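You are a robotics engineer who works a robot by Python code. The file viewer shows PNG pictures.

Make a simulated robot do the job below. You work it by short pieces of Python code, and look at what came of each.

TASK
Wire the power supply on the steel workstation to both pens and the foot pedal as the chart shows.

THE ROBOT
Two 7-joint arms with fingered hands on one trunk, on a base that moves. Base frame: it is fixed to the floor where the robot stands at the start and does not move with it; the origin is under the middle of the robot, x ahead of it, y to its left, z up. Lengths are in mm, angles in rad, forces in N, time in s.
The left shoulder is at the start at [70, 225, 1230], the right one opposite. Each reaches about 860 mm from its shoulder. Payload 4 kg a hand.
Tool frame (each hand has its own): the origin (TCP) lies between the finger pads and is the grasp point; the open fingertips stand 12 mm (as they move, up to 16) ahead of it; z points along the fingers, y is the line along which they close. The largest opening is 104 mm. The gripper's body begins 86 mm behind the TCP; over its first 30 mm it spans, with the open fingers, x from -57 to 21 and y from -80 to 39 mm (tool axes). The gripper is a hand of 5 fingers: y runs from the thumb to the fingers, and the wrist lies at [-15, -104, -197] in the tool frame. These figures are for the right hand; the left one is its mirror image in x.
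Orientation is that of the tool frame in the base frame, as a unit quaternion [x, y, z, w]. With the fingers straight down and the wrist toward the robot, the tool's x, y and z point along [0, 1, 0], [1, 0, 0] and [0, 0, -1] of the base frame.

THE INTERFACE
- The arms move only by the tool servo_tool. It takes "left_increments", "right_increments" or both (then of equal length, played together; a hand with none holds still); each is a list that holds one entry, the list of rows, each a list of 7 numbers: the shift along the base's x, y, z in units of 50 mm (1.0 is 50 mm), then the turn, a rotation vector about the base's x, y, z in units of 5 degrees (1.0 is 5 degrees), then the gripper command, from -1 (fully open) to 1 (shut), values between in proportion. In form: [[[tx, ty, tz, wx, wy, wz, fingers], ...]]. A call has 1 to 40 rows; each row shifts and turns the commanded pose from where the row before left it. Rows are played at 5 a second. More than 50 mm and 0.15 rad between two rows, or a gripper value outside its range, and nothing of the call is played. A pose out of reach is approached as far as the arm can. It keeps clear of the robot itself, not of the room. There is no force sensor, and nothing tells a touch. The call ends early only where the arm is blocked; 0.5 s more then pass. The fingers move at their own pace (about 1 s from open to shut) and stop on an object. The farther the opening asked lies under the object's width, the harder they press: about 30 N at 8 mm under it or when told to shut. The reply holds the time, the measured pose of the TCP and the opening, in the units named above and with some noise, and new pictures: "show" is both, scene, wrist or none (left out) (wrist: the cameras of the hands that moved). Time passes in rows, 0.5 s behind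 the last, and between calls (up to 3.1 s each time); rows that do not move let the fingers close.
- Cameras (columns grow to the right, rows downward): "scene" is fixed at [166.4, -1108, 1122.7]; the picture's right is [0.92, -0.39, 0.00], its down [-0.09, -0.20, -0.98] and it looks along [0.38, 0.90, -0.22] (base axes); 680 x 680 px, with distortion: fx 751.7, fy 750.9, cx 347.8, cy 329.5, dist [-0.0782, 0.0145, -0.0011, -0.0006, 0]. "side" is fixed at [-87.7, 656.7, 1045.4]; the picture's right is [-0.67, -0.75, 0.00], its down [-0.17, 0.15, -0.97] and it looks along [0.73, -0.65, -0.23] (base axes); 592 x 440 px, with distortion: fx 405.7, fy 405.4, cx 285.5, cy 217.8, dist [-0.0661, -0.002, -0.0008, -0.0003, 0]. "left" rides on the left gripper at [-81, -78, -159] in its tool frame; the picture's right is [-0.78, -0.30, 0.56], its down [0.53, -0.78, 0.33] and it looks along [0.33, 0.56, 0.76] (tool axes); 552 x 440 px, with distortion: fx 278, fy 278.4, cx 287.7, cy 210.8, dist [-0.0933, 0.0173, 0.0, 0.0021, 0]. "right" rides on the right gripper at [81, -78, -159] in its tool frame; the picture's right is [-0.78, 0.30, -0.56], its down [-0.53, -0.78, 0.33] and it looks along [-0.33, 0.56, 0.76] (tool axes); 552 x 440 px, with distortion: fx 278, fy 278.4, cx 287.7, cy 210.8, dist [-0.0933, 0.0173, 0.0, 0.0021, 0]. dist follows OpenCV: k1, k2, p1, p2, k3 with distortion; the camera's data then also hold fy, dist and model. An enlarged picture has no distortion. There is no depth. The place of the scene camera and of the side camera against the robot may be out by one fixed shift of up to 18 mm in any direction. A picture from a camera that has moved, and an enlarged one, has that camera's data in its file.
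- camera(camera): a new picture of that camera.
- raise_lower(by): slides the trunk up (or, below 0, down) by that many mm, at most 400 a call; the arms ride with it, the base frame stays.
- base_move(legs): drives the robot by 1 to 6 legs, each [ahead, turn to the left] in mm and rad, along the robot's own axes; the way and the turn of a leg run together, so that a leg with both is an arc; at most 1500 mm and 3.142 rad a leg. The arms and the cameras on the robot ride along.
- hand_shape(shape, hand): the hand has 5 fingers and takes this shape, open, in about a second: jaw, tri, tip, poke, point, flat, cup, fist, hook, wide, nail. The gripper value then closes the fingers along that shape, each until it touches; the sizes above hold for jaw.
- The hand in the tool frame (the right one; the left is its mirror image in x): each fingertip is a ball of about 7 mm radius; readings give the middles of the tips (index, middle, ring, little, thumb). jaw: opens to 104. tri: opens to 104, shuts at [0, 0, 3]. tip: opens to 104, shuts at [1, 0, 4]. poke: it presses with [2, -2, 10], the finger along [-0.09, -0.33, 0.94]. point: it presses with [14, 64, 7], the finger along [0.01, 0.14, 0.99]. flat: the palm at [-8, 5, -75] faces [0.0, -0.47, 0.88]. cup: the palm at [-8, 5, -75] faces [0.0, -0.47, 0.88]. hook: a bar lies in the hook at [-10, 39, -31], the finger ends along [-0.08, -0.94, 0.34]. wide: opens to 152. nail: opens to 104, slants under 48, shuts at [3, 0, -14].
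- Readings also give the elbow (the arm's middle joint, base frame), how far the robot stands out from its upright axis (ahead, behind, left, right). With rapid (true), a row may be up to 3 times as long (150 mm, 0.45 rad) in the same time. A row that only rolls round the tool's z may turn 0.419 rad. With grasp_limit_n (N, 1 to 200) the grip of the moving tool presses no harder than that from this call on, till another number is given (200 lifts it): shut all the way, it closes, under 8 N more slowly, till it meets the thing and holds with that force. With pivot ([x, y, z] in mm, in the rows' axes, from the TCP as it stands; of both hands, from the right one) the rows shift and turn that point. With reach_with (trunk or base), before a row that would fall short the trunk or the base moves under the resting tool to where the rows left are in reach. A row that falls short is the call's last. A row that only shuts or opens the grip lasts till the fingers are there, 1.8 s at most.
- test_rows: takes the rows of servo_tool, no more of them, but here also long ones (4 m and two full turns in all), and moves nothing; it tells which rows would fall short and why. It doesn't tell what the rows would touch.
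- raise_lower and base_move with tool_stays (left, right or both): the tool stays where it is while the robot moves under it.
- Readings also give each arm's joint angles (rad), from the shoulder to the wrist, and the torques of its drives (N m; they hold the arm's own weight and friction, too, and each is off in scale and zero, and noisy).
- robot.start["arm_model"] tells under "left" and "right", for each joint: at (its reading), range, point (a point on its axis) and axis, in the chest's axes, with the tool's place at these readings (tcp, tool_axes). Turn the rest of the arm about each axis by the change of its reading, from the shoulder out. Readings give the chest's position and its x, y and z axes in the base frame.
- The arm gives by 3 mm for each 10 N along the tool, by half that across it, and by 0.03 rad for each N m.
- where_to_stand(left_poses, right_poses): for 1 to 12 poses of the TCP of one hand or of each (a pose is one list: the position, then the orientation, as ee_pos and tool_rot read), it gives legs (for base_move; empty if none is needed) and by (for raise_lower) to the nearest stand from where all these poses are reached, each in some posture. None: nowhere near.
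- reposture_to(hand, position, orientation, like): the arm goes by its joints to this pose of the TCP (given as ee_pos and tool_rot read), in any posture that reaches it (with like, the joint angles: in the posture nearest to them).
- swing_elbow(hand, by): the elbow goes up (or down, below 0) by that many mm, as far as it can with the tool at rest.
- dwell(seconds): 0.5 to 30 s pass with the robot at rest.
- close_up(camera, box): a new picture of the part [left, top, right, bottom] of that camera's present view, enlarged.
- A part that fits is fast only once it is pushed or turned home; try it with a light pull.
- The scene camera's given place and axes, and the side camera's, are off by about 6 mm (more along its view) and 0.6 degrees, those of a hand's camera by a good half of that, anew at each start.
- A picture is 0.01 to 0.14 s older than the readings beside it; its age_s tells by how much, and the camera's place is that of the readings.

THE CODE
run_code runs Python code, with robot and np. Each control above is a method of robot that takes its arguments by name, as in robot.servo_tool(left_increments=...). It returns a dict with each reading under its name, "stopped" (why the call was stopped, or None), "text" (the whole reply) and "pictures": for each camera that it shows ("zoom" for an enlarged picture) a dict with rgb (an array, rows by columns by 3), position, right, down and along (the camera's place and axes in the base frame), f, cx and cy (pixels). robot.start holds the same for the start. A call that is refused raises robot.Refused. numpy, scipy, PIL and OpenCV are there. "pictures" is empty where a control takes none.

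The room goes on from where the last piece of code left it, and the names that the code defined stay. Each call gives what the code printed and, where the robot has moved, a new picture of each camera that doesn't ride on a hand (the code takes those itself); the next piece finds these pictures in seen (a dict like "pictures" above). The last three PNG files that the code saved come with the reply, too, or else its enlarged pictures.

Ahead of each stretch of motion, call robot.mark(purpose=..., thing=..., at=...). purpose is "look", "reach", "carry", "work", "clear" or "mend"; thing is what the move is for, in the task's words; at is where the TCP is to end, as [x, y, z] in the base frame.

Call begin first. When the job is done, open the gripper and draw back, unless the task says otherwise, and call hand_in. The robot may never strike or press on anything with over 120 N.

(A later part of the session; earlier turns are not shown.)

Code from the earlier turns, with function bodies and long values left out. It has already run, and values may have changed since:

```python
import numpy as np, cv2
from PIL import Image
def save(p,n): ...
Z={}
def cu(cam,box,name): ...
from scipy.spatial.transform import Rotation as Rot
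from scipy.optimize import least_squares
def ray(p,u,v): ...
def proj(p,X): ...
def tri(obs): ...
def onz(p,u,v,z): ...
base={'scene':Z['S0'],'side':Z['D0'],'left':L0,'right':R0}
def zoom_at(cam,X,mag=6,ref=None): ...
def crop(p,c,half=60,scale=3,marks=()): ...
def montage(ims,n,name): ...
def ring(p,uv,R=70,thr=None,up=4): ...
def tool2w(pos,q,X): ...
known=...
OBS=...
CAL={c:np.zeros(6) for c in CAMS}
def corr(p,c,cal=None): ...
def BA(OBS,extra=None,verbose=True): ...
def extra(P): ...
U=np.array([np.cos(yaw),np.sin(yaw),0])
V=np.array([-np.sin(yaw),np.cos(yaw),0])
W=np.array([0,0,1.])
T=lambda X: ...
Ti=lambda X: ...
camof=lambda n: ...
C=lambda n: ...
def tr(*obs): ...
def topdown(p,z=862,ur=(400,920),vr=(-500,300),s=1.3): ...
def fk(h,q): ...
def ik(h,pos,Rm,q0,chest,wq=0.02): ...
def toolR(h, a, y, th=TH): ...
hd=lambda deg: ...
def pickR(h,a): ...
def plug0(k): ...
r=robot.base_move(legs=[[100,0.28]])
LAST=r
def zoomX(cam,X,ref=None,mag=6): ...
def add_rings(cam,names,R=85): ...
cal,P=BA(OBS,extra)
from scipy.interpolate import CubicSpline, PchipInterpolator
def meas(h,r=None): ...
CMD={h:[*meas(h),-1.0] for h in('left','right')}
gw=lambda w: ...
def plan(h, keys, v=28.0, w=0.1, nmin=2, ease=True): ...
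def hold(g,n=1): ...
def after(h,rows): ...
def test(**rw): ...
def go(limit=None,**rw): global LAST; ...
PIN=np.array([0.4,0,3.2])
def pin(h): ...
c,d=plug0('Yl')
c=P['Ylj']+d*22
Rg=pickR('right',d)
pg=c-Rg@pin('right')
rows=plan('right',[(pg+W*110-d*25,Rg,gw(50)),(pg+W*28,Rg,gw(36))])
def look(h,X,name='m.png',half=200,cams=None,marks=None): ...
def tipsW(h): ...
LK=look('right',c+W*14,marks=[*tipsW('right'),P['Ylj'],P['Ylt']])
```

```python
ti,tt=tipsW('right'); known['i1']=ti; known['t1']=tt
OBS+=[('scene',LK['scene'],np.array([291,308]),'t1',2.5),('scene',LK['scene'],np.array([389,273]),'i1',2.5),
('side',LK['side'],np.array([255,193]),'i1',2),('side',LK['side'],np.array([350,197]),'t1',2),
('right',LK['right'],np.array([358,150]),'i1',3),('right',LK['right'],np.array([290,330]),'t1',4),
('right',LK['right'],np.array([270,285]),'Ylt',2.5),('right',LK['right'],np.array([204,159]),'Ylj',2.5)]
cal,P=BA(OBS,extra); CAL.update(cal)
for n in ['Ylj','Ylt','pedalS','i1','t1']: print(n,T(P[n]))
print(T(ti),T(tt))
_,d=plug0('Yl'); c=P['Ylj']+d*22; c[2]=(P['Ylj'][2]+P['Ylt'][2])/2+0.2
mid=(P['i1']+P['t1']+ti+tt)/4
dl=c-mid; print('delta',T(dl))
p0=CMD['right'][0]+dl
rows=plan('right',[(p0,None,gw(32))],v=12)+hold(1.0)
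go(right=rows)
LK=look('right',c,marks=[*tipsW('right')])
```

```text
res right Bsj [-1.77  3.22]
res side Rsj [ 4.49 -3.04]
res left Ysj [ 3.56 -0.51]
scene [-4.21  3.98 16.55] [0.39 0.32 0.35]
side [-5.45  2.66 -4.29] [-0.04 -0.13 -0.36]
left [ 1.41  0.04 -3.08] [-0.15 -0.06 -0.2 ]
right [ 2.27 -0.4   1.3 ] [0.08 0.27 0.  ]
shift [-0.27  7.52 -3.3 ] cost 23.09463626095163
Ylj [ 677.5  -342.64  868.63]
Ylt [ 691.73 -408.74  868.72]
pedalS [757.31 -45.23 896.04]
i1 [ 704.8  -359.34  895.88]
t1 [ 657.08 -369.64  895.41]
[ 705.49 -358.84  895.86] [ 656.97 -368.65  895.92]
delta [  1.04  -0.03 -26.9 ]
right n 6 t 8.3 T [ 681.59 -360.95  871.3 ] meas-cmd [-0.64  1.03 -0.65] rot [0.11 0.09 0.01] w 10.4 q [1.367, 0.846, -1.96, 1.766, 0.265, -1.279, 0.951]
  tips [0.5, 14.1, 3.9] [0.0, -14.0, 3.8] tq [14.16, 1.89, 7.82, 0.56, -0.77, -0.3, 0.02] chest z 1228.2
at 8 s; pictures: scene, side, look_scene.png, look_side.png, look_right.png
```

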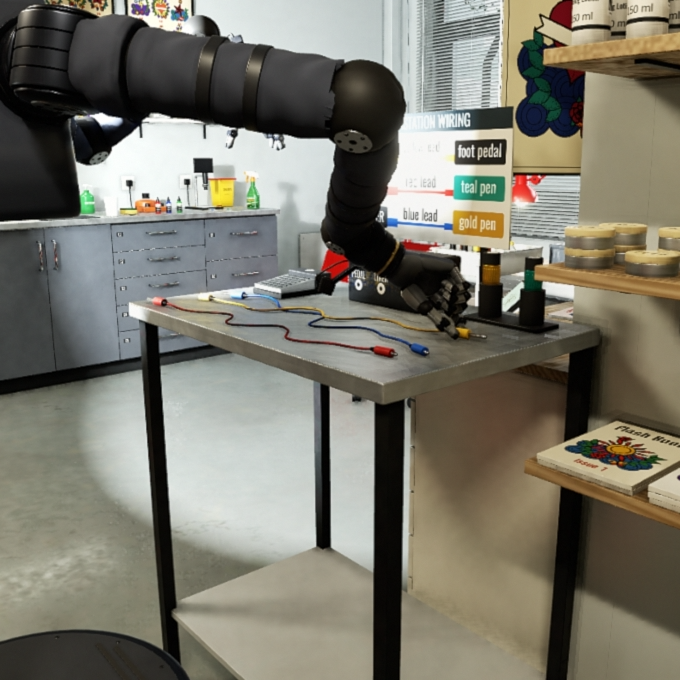

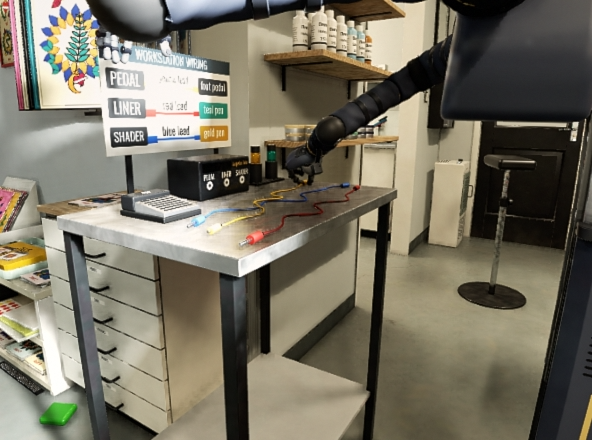

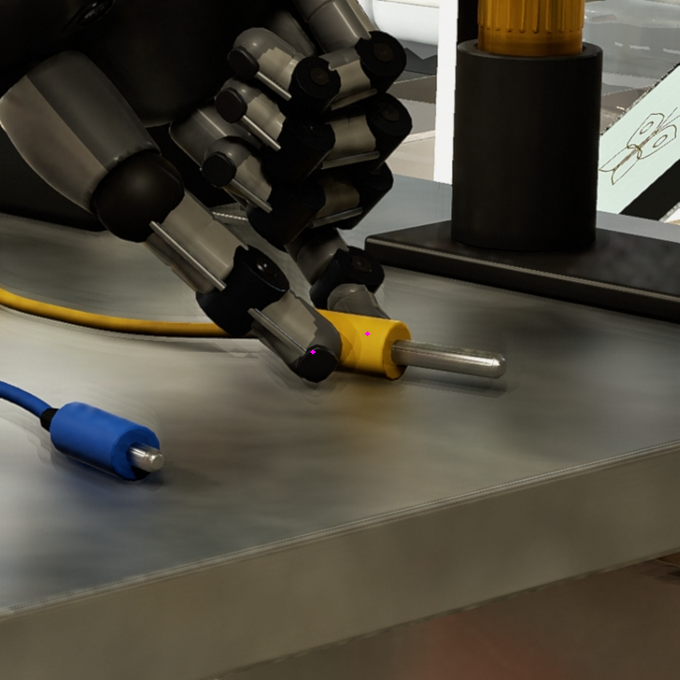

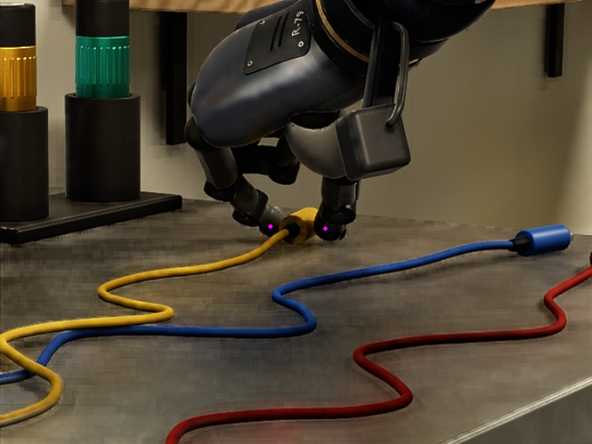

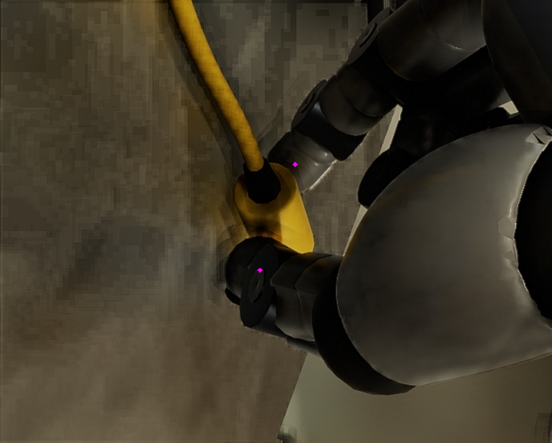

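```python
def slerp(A,B,t): return Rot.from_rotvec(Rot.from_matrix(B@A.T).as_rotvec()*t).as_matrix()@A
p,Rm=meas('right')
HELD={'t':Rm.T@(P['Ylt']-p),'j':Rm.T@(P['Ylj']-p)}; print(HELD)
Ri=pickR('right',U); pi=P['pedalS']-10*U-Ri@HELD['t']; print(T(pi))
p0,Rg,_=CMD['right']
rows=plan('right',[(p0+W*40,Rg,None),(Ti([672,-240,950]),slerp(Rg,Ri,.5),None),(Ti([680,-75,915]),Ri,None),(pi,Ri,None)],v=24)
test(right=rows)
robot.mark(purpose='carry',thing='yellow lead, long plug to the PEDAL socket',at=[float(x) for x in pi+U*39])
go(right=rows)
def heldW(h):
    p,Rm=meas(h); return p+Rm@HELD['j'],p+Rm@HELD['t']
LK=look('right',heldW('right')[1]-25*U,marks=[*heldW('right'),P['pedalS']])
```

```text
{'t': array([-32.8 ,  -0.37,  36.31]), 'j': array([ 15.18,  -0.05, -11.34])}
[698.44 -44.85 898.52]
every row is in reach
right fingertips at the last pose, as now bent (base frame): [[681.0, 168.0, 895.0], [658.0, 142.0, 937.0], [664.0, 141.0, 954.0], [667.0, 140.0, 967.0], [689.0, 141.0, 895.0]]
right n 20 t 12.8 T [698.74 -45.42 897.5 ] meas-cmd [ 0.3  -0.57 -1.02] rot [-0.27 -0.22 -0.07] w 5.0 q [1.461, 0.543, -2.016, 1.698, 0.257, -0.361, 0.312]
  tips [0.7, 12.2, 5.0] [6.1, -10.4, 3.5] tq [15.55, 1.04, 9.14, 0.97, -0.39, 0.29, 0.0] chest z 1234.0
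at 13 s; pictures: scene, side, look_scene.png, look_side.png, look_right.png
```

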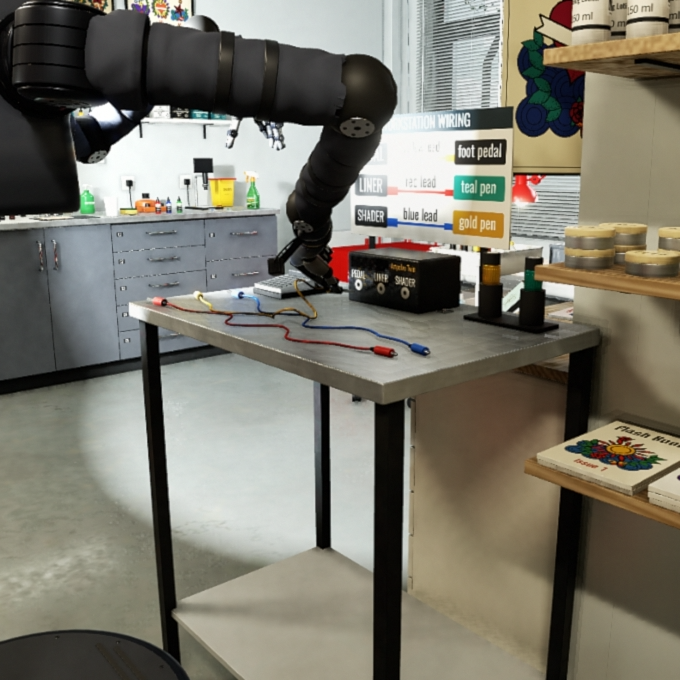

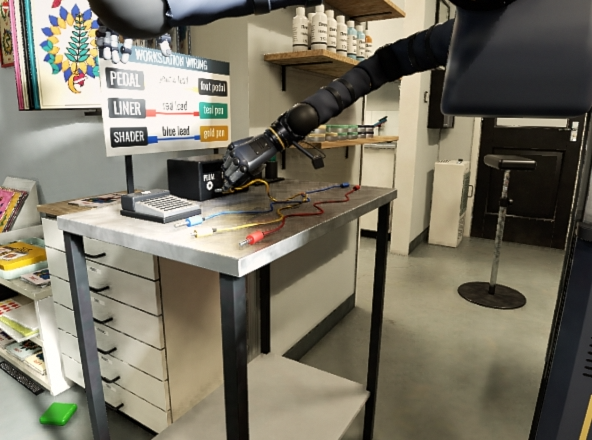

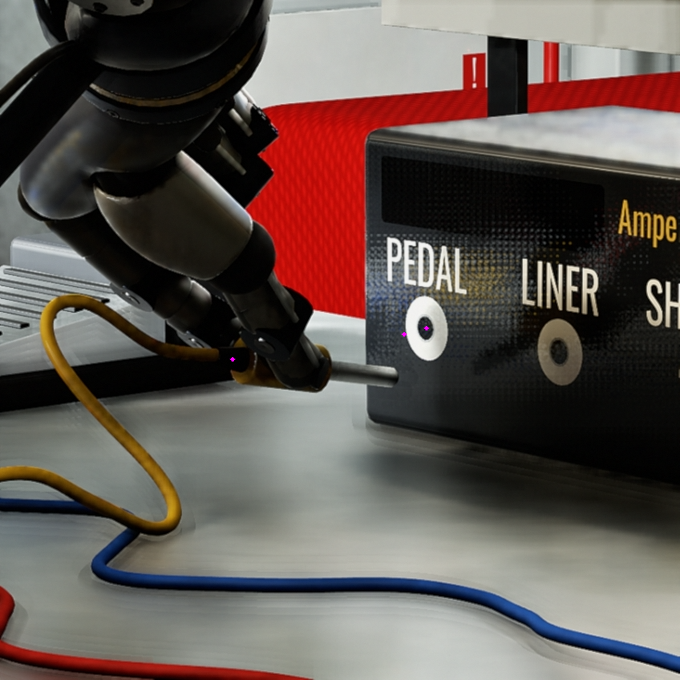

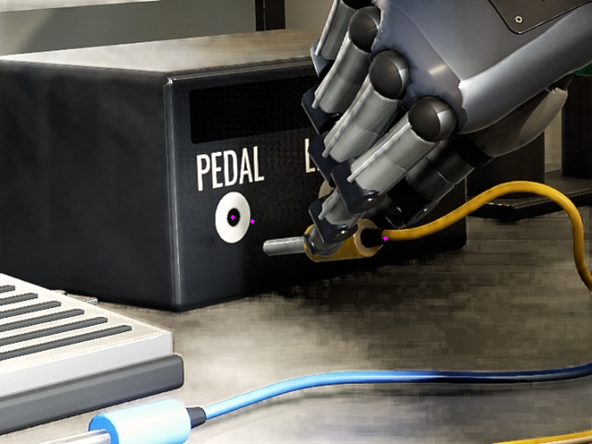

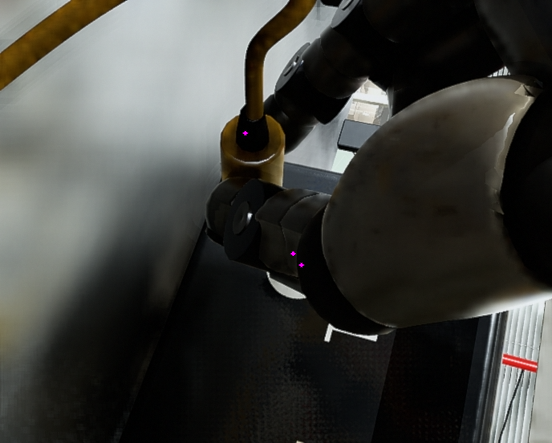

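```python
def tri2(LK,**uv):
    X,e=tri([(corr(LK[c],c),*v) for c,v in uv.items()]); return X,e
t,e1=tri2(LK,scene=(397,376),side=(265,247)); j,e2=tri2(LK,scene=(220,355),side=(383,235),right=(254,118))
print(T(t),e1,T(j),e2,np.linalg.norm(t-j))
a=(t-j)/np.linalg.norm(t-j); print(T(a),np.degrees(np.arcsin(T(a))))
for x in tipsW('right'):
    s=(x-j)@a; o=x-j-s*a; print(T(x),'along',s,'off',T(o),np.linalg.norm(o))
ims=[]
for c in('scene','side'):
    q=corr(LK[c],c); im,o=crop(q,(t+j)/2,110 if c=='scene' else 73,3 if c=='scene' else 4,marks=[proj(q,np.array([*tipsW('right'),t,j]))])
    ims.append((255*(im/255.)**.6).astype(np.uint8))
montage(ims,2,'m.png')
p=zoomX('right',(t+j)/2,None,5); im=(255*(p['rgb']/255.)**.5).astype(np.uint8); Image.fromarray(im).save('m2.png')
```

```text
[743.09 -48.21 883.81] [1.1, 1.1] [678.2  -42.26 896.08] [0.5, 0.4, 0.2] 66.31326982392719
[ 0.98 -0.09 -0.19] [ 78.14  -5.14 -10.66]
[701.81 -33.25 893.42] along 22.79686959924892 off [ 1.31 11.06  1.56] 11.248149294636276
[696.92 -55.85 890.75] along 20.527466945314615 off [ -1.37 -11.75  -1.53] 11.925880125745815
at 13 s; pictures: m.png, m2.png
```

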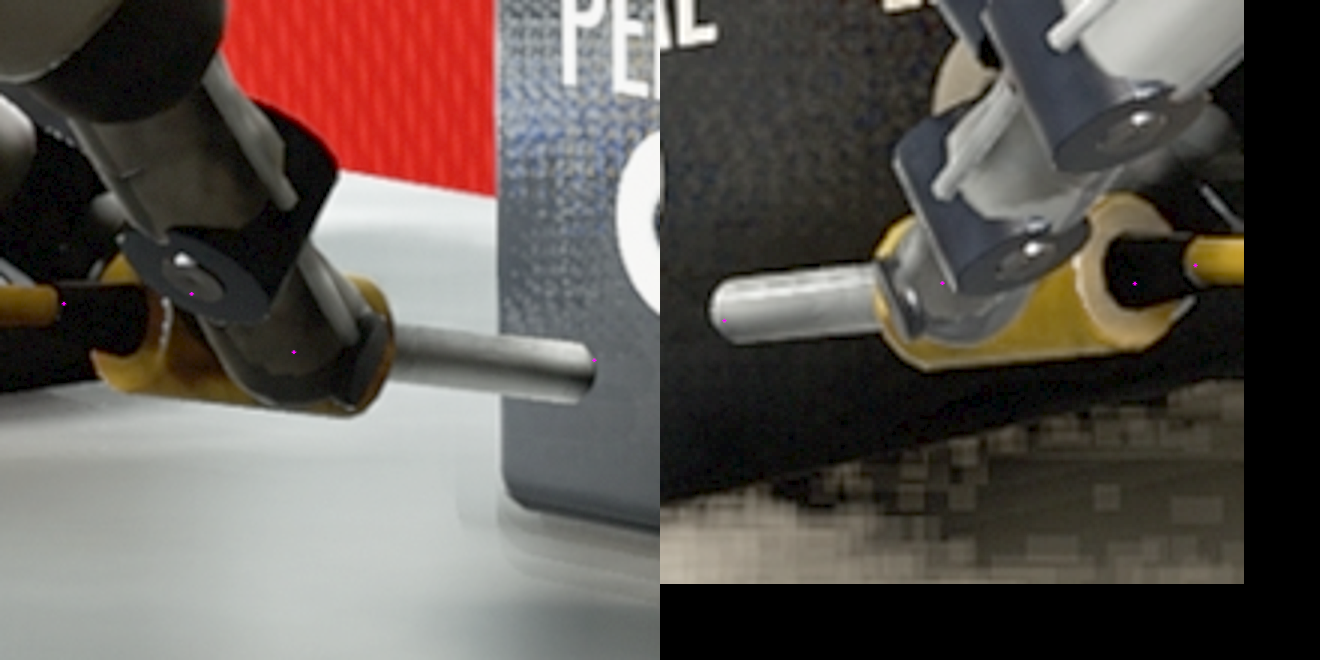

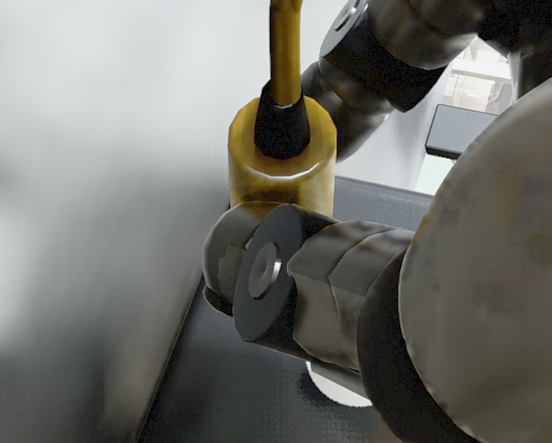

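```python
def views(h,X,half_mm=38,px=620,gamma=.65,cams=('scene','side'),model=None,name='m.png'):
    # equal-scale crops about X; returns pseudo pictures whose pixels are the crop's pixels
    out={};ims=[]
    for c in cams:
        if c in('scene','side'): p=zoomX(c,X)
        else:
            ref=robot.camera(camera=c)['pictures'][c]; dist=np.linalg.norm(X-ref['position'])
            p=zoomX(c,X,ref,min(6,440/(2.3*half_mm*278/dist)))
        q=corr(p,c); dep=(X-q['position'])@q['along']; s=px/(2*half_mm*p['f']/dep)
        u,v=proj(q,X); A=np.array([[s,0,px/2-s*u],[0,s,px/2-s*v]])
        im=cv2.warpAffine(p['rgb'].astype(np.uint8),A,(px,px),flags=cv2.INTER_CUBIC)
        pp=dict(p); pp.update(rgb=im,f=p['f']*s,cx=p['cx']*s+A[0,2],cy=p['cy']*s+A[1,2]); out[c]=pp
    show(out,model,gamma,name); return out
def show(out,model=None,gamma=.65,name='m.png'):
    ims=[]
    for c,pp in out.items():
        im=(255*(pp['rgb']/255.)**gamma).astype(np.uint8).copy(); q=corr(pp,c)
        for poly in (model or []):
            uv=np.atleast_2d(proj(q,poly))
            for u,v in uv: 
                if abs(u)<5000 and abs(v)<5000: cv2.circle(im,(int(u*16),int(v*16)),16,(255,0,255),-1,cv2.LINE_AA,4)
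        for k in range(0,im.shape[0],50):
            cv2.line(im,(k,0),(k,6),(0,255,0)); cv2.line(im,(0,k),(6,k),(0,255,0))
            if k%100==0: cv2.putText(im,str(k),(k+2,16),0,.35,(0,255,0)); cv2.putText(im,str(k),(8,k+4),0,.35,(0,255,0))
        ims.append(im)
    if len(ims)<=2: montage(ims,2,name)
    else: montage(ims[:2],2,name); montage(ims[2:],2,'b_'+name)
def circ(c,a,r,n=20):
    e1=np.cross(a,[.3,.2,.9]); e1/=np.linalg.norm(e1); e2=np.cross(a,e1); t=np.linspace(0,2*np.pi,n,endpoint=False)
    return c+r*(np.outer(np.cos(t),e1)+np.outer(np.sin(t),e2))
def plugmodel(j,a,long=True):
    L,rb,rp=(68,7.5,3.15) if long else (48,6.5,2.6)
    return [circ(j,a,2.6,10),circ(j+a*10.3,a,rb),circ(j+a*39,a,rb),circ(j+a*(L-1.6),a,rp,12),j+a*L]
def rot_between(a,b):
    ax=np.cross(a,b); s=np.linalg.norm(ax)
    return Rot.from_rotvec(ax/max(s,1e-9)*np.arctan2(s,a@b)).as_matrix()
def align(h,tip,a,tip_to,a_to,frac=1.0):
    # commanded pose that takes the seen tip/axis to the wanted ones
    p,Rm,_=CMD[h]; dR=slerp(np.eye(3),rot_between(a,a_to),frac)
    return tip_to+dR@(p-tip),dR@Rm
t,_=tri2(LK,scene=(394,376),side=(266,246)); a=(t-j)/np.linalg.norm(t-j); t=j+68*a; print(T(t),T(a))
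pn,Rn=align('right',t,a,P['pedalS']-5*U,U)
go(right=plan('right',[(pn,Rn,None)],v=8,w=.06))
VW=views('right',P['pedalS']-35*U,half_mm=45,cams=('scene','side','right'),model=plugmodel(P['pedalS']-73*U,U))
```

```text
[744.79 -48.12 883.62] [ 0.98 -0.09 -0.18]
right n 6 t 14.7 T [704.  -45.6 901.7] meas-cmd [ 0.09  0.48 -0.48] rot [-0.11 -0.03  0.13] w 5.2 q [1.302, 0.611, -1.869, 1.705, -0.023, -0.332, 0.258]
  tips [0.9, 12.0, 3.6] [1.6, -12.2, 4.1] tq [15.55, 1.47, 9.24, 1.4, -0.38, 0.27, -0.04] chest z 1234.0
at 15 s; pictures: scene, side, m.png, b_m.png
```

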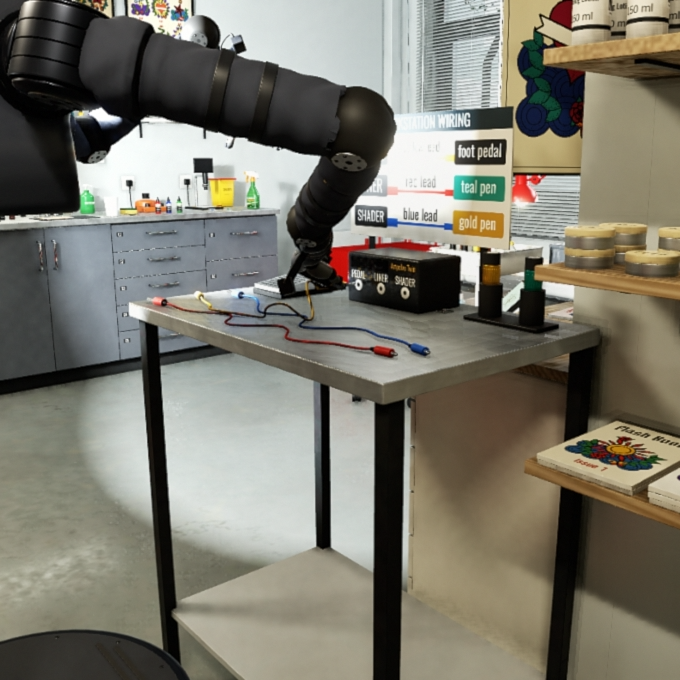

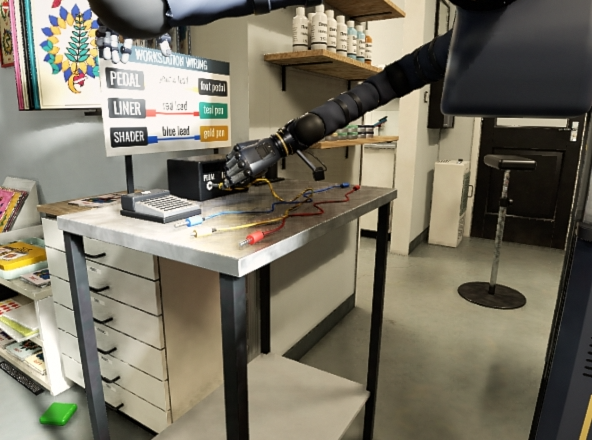

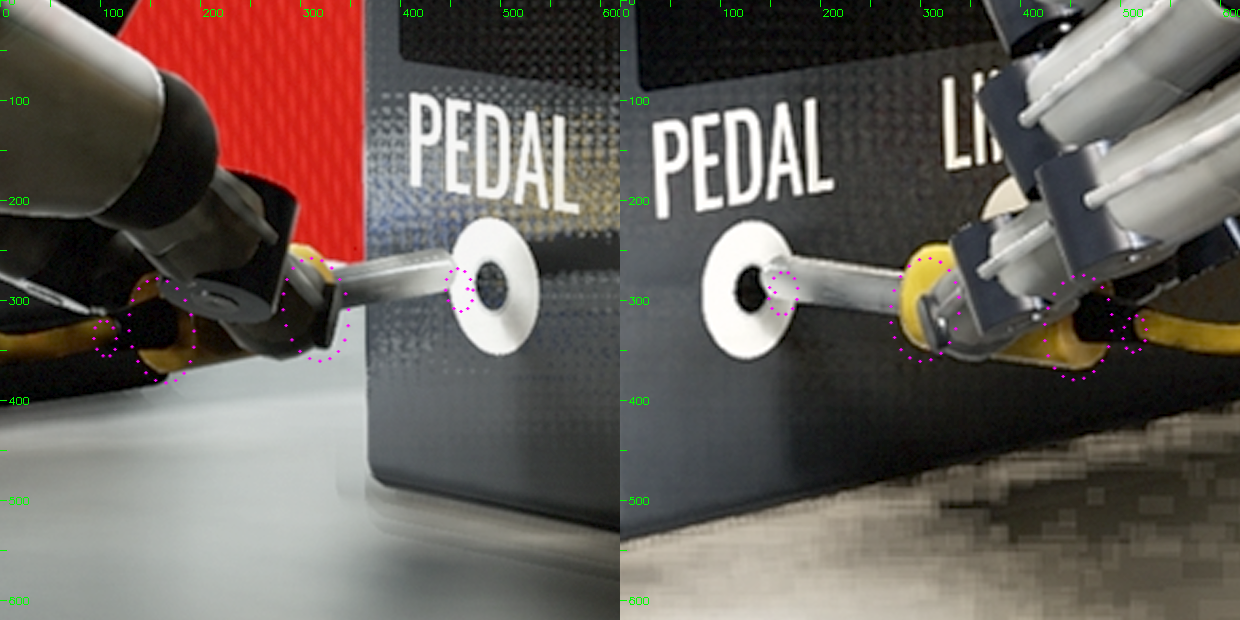

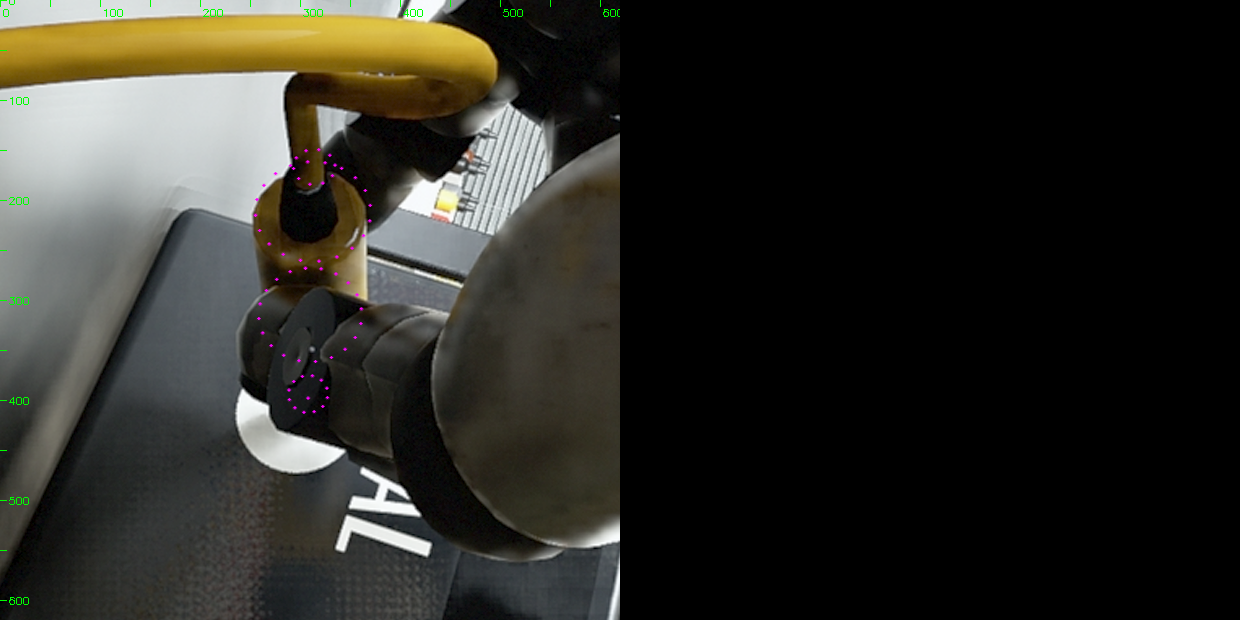

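```python
def fitplug(VW,picks,j0,a0,long=True,prior=None):
    # picks: (cam, s along the axis from the cord's end, u, v)
    e1=np.cross(a0,[.3,.2,.9]); e1/=np.linalg.norm(e1); e2=np.cross(a0,e1)
    Q={c:corr(p,c) for c,p in VW.items()}
    def un(x):
        a=a0+x[3]*e1+x[4]*e2; return j0+x[:3],a/np.linalg.norm(a)
    def f(x):
        j,a=un(x); r=[]
        for c,s,u,v in picks: r+=list(proj(Q[c],j+a*s)-[u,v])
        return np.r_[r,x[:3]*.01,x[3:]*.5]
    s=least_squares(f,np.zeros(5)); j,a=un(s.x); L=68 if long else 48
    print('res',s.fun[:-5].reshape(-1,2).round(1).tolist())
    print('j',T(j),'tip',T(j+a*L),'axis',T(a),'deg',np.degrees(np.arcsin(T(a))))
    return j,a
j,a=fitplug(VW,[('scene',66.4,447,272),('scene',0,110,328),('side',66.4,157,275),('side',0,523,325),('right',0,310,187),('right',10.3,308,215)],P['pedalS']-73*U,U)
print(T(P['pedalS']))
show(VW,plugmodel(j,a)+[circ(P['pedalS'],U,10,30)])
```

```text
res [[1.1, -1.0], [2.9, 7.7], [-1.2, 2.5], [3.1, 2.0], [2.9, -5.8], [7.6, 5.9]]
j [684.   -47.51 896.71] tip [751.84 -43.24 898.67] axis [1.   0.06 0.03] deg [86.03  3.61  1.65]
[757.31 -45.23 896.04]
at 15 s; pictures: m.png, b_m.png
```

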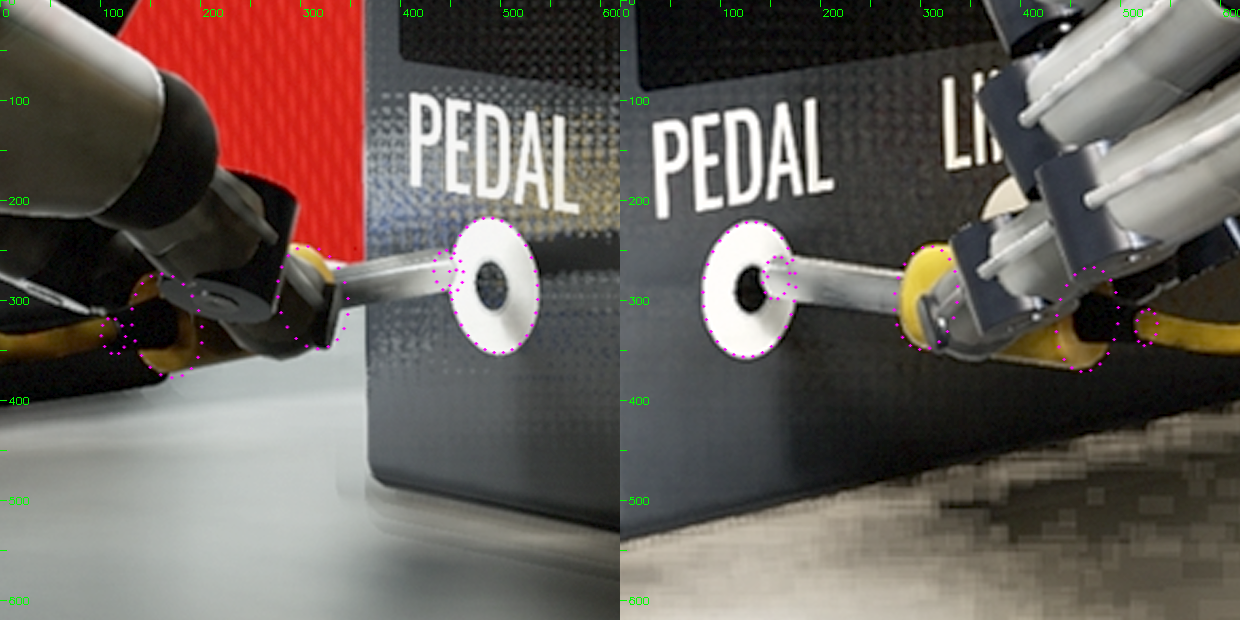

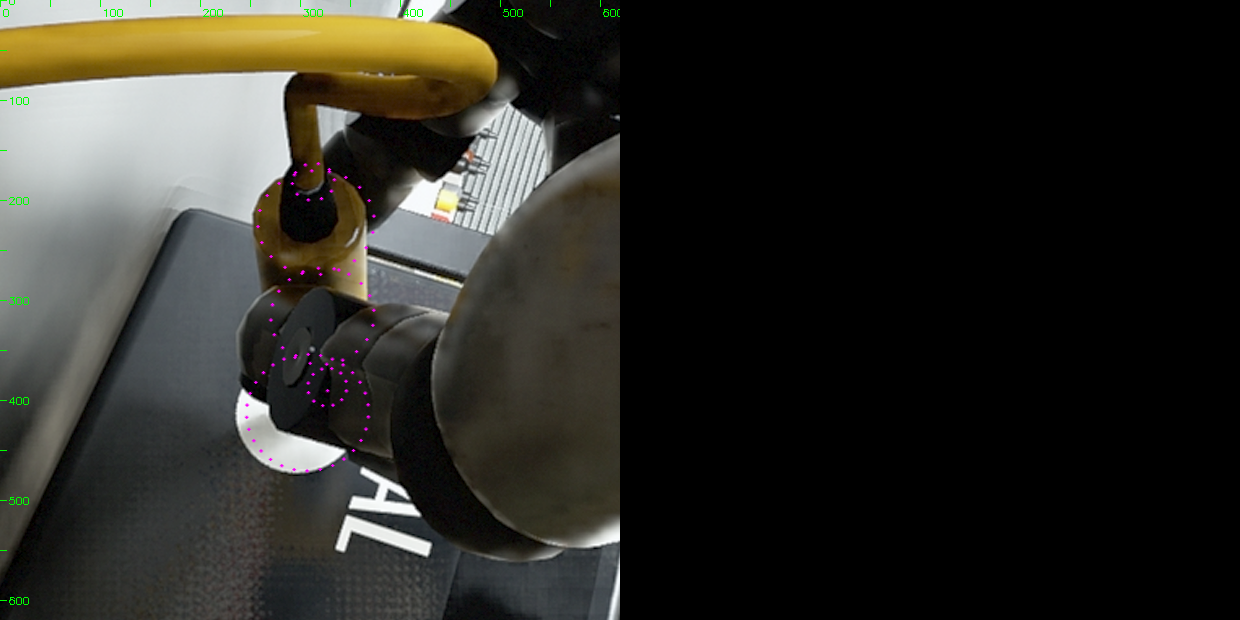

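```python
a2=Ti([1,0.058,0.022]); a2/=np.linalg.norm(a2)
pn,Rn=align('right',j+68*a,a2,P['pedalS']-3*U,U)
robot.mark(purpose='work',thing='yellow lead, long plug into the PEDAL socket',at=[float(x) for x in pn+U*32])
rows=plan('right',[(pn,Rn,None)],v=4,w=.04)
rows+=[[*(U*d/50),0,0,0,1.] for d in (2,2.5,2.5)]
rows=[[float(x) for x in r] for r in rows]
go(right=rows)
VW=views('right',P['pedalS']-28*U,half_mm=40,model=plugmodel(P['pedalS']-64*U,U))
```

```text
right n 7 t 16.6 T [713.06 -44.91 899.6 ] meas-cmd [-0.33  0.39 -1.  ] rot [ 0.03 -0.48  0.06] w 5.2 q [1.297, 0.583, -1.859, 1.682, 0.005, -0.384, 0.272]
  tips [0.9, 12.0, 3.6] [0.7, -11.9, 2.7] tq [16.39, 0.55, 9.14, 1.51, -0.36, 0.3, -0.03] chest z 1234.0
at 17 s; pictures: scene, side, m.png
```

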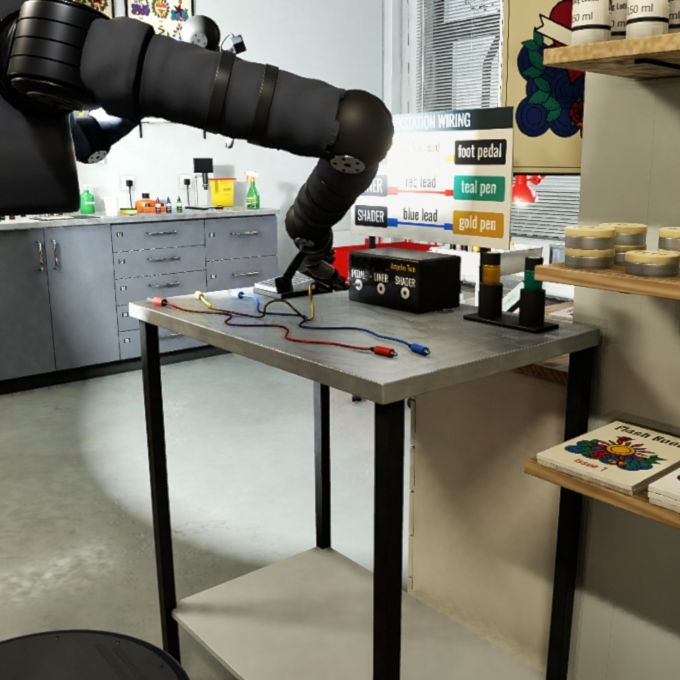

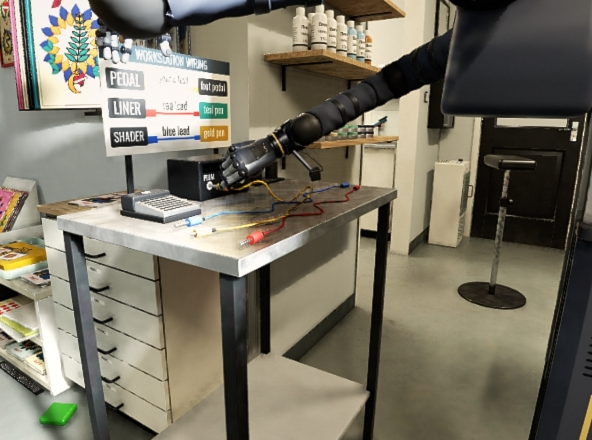

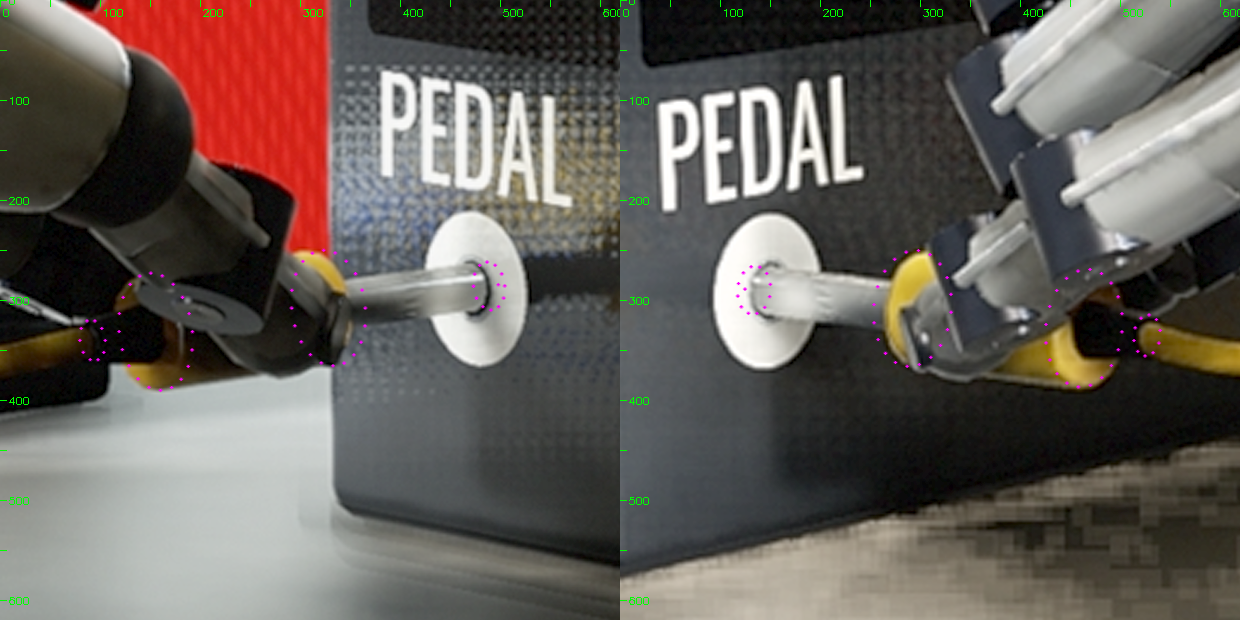

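```python
def line(h,vec,n,g=None):
    g=CMD[h][2] if g is None else g
    return [[float(x) for x in (*(np.array(vec)/n/50),0,0,0,g)]]*n
go(right=line('right',U*20,5)+line('right',U*8,4))
VW=views('right',P['pedalS']-18*U,half_mm=35,model=plugmodel(P['pedalS']-39*U,U)[:3])
```

```text
right n 9 t 18.8 T [731.53 -43.74 900.1 ] meas-cmd [-9.86  1.56 -0.5 ] rot [ 0.18 -0.14  0.12] w 4.9 q [1.321, 0.546, -1.874, 1.592, 0.047, -0.316, 0.267]
  tips [1.2, 11.0, 4.4] [2.1, -11.1, 3.5] tq [20.77, 1.17, 12.01, -3.78, -1.07, -1.12, -0.43] chest z 1235.9
at 19 s; pictures: scene, side, m.png
```

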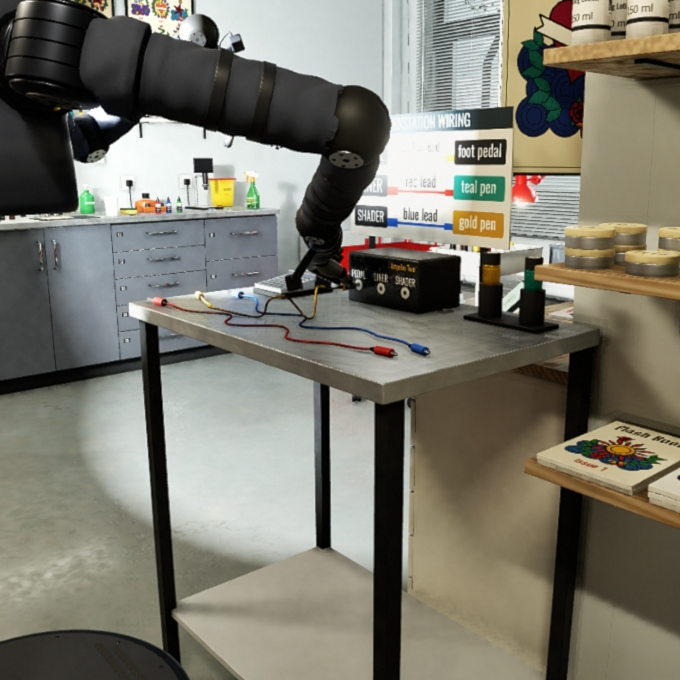

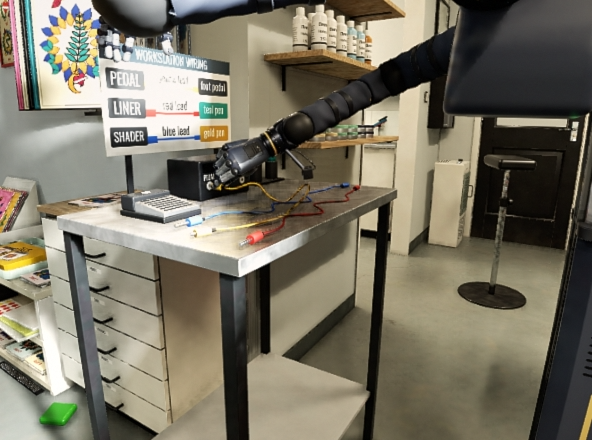

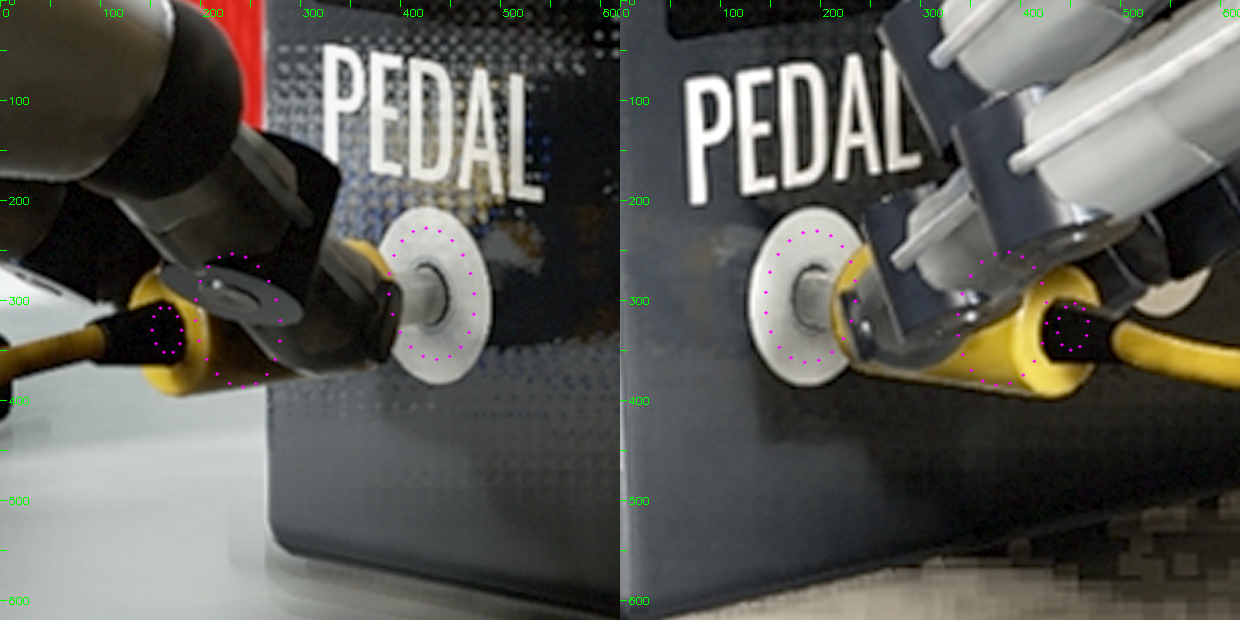

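```python
def jac(h,r=None):
    r=r or LAST
    q=np.array(r[h+'_joint angles']); p,R,pts,ax=fk(h,q); cR=np.array(r['chest axes']).T
    Jv=np.cross(ax,(p-pts)/1000)@cR.T; Jw=ax@cR.T
    return Jv,Jw
SIG=np.array([.6,.5,.4,.4,.06,.05,.03])
def force(h,tq0,r=None):
    r=r or LAST
    Jv,Jw=jac(h,r); d=np.array(r[h+'_joint torques'])-tq0
    F=np.linalg.lstsq(Jv/SIG[:,None],d/SIG,rcond=None)[0]
    Wr=np.linalg.lstsq(np.c_[Jv,Jw]/SIG[:,None],d/SIG,rcond=None)[0]
    print('F',T(F),'res',d-Jv@F,'| wrench',T(Wr[:3]),T(Wr[3:]))
tq0=np.array([16.2,1.0,9.2,1.4,-.37,.29,-.03]); force('right',tq0)
VW2=views('right',P['pedalS']-25*U+30*W,half_mm=70,cams=('scene','side','right','left'),gamma=.55,name='m2.png')
```

```text
F [17.52  4.5  -3.7 ] res [ 0.82 -0.5   0.01  0.11  0.11 -0.01 -0.04] | wrench [18.32  5.59 -1.97] [-0.69  0.71 -0.  ]
at 19 s; pictures: m2.png, b_m2.png
```

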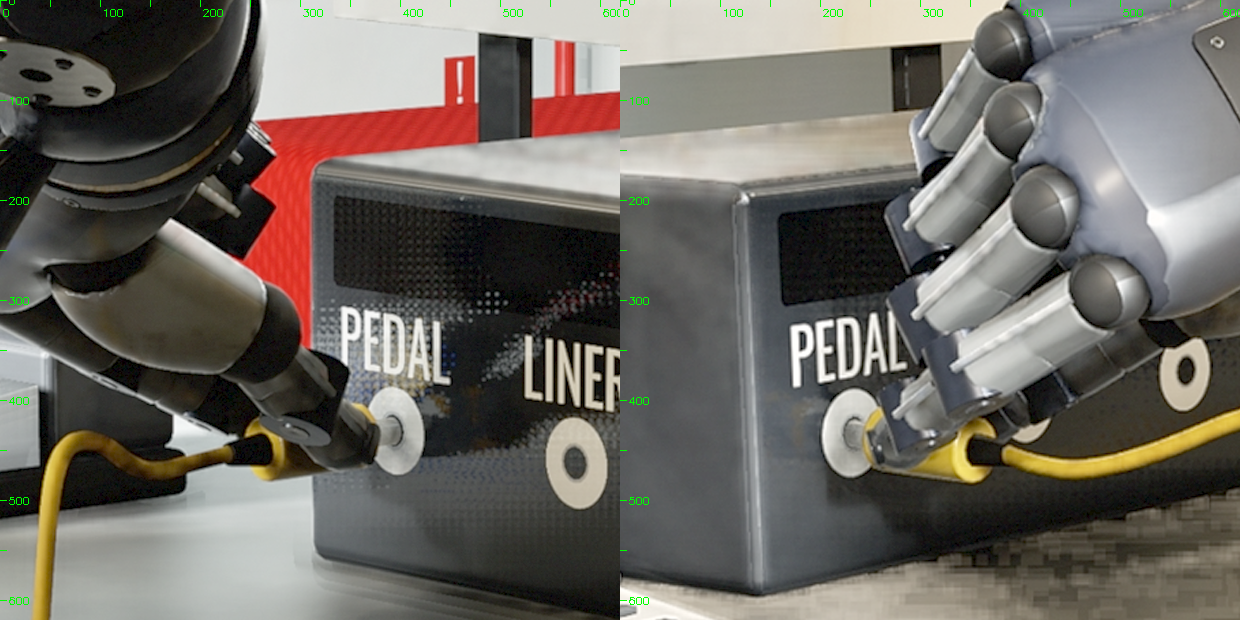

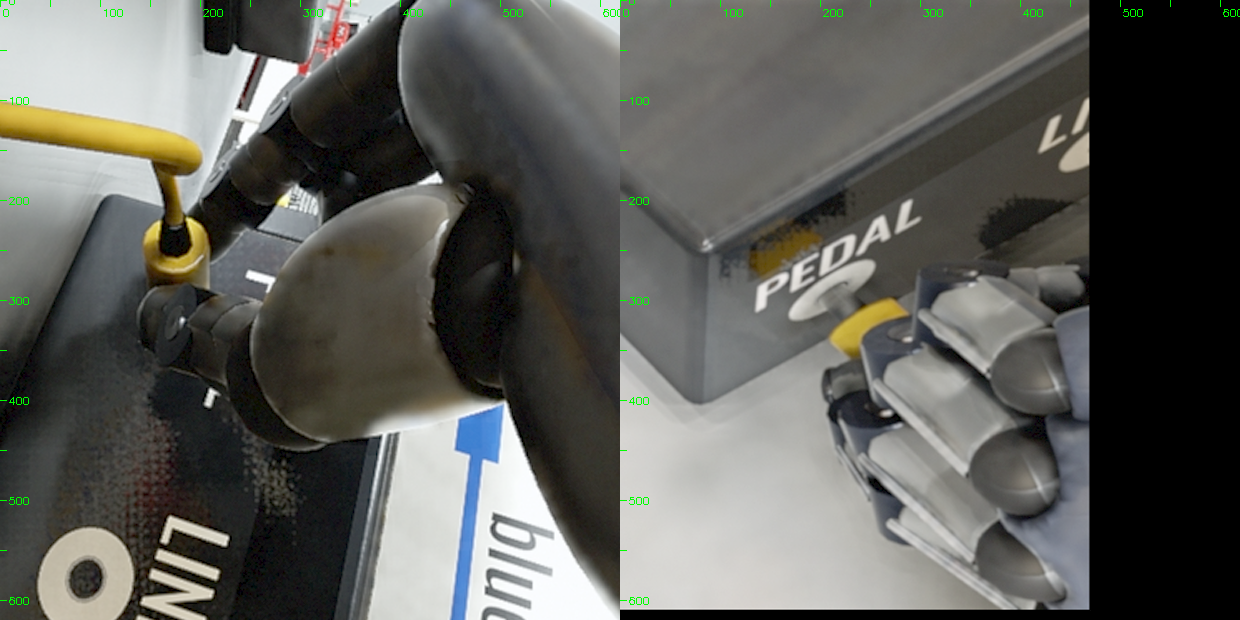

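```python
go(right=line('right',-V*1.5,2)+line('right',U*4,3))
force('right',tq0)
VW=views('right',P['pedalS']-18*U,half_mm=35,model=plugmodel(P['pedalS']-39*U,U)[:3])
```

```text
right n 5 t 20.1 T [738.47 -44.93 900.2 ] meas-cmd [-6.91  1.87 -0.4 ] rot [0.26 0.11 0.27] w 4.8 q [1.328, 0.541, -1.878, 1.571, 0.058, -0.3, 0.267]
  tips [1.2, 11.0, 4.4] [2.1, -11.1, 3.5] tq [19.45, 2.15, 10.74, -2.65, -0.76, -0.95, -0.28] chest z 1233.8
F [11.14  1.   -2.47] res [ 0.93 -0.44  0.13 -0.05  0.09 -0.01 -0.  ] | wrench [12.44  2.04 -1.03] [-0.53  0.64  0.02]
at 20 s; pictures: scene, side, m.png
```

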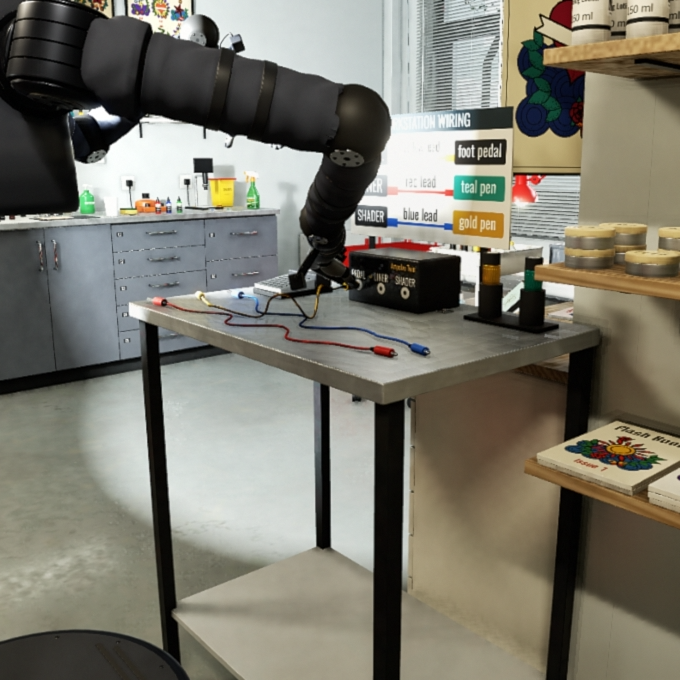

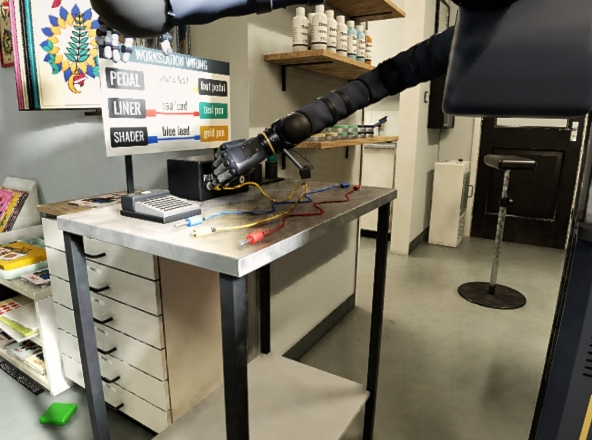

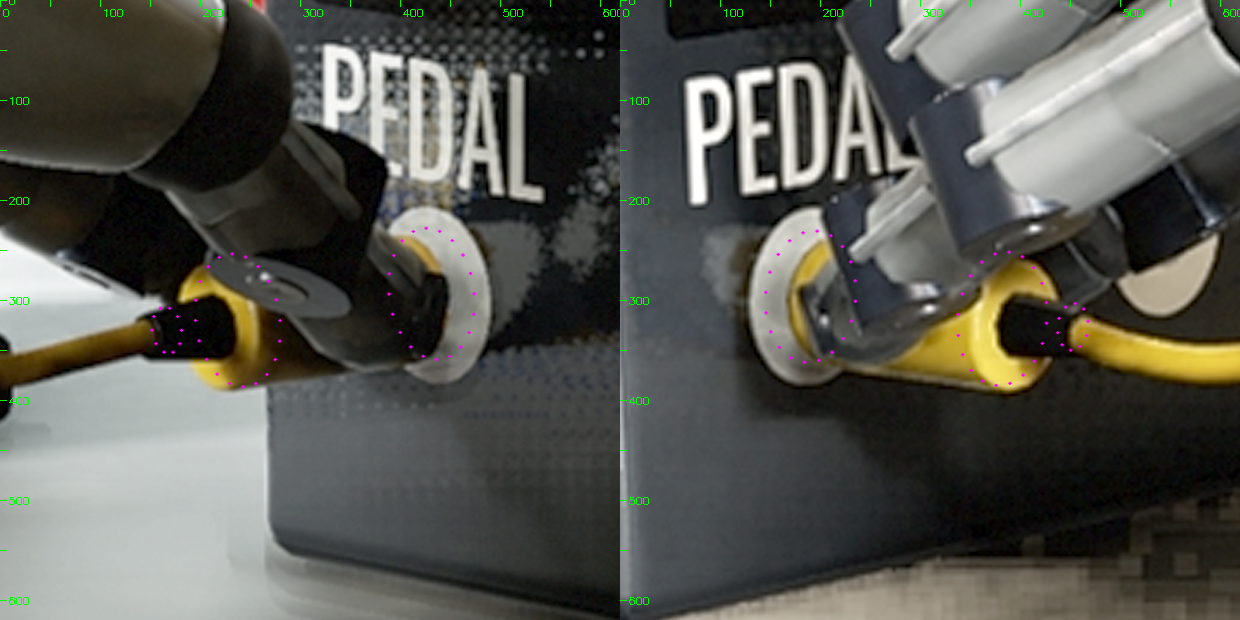

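```python
go(right=line('right',U*6-V*0.5,4))
force('right',tq0)
VW=views('right',P['pedalS']-18*U,half_mm=35,cams=('scene','side','left'),model=plugmodel(P['pedalS']-39*U,U)[:3])
```

```text
right n 4 t 21.0 T [742.16 -43.71 901.4 ] meas-cmd [-9.23  3.59  0.8 ] rot [0.27 0.21 0.28] w 4.8 q [1.333, 0.532, -1.881, 1.55, 0.066, -0.284, 0.267]
  tips [1.2, 11.0, 4.4] [2.1, -11.1, 3.5] tq [20.93, 1.95, 11.47, -4.91, -0.95, -1.33, -0.41] chest z 1235.2
F [18.52  3.99 -5.08] res [ 1.49 -0.25  0.06 -0.48  0.15  0.01 -0.02] | wrench [21.63  4.79 -3.18] [-0.74  1.15  0.32]
at 21 s; pictures: scene, side, m.png, b_m.png
```

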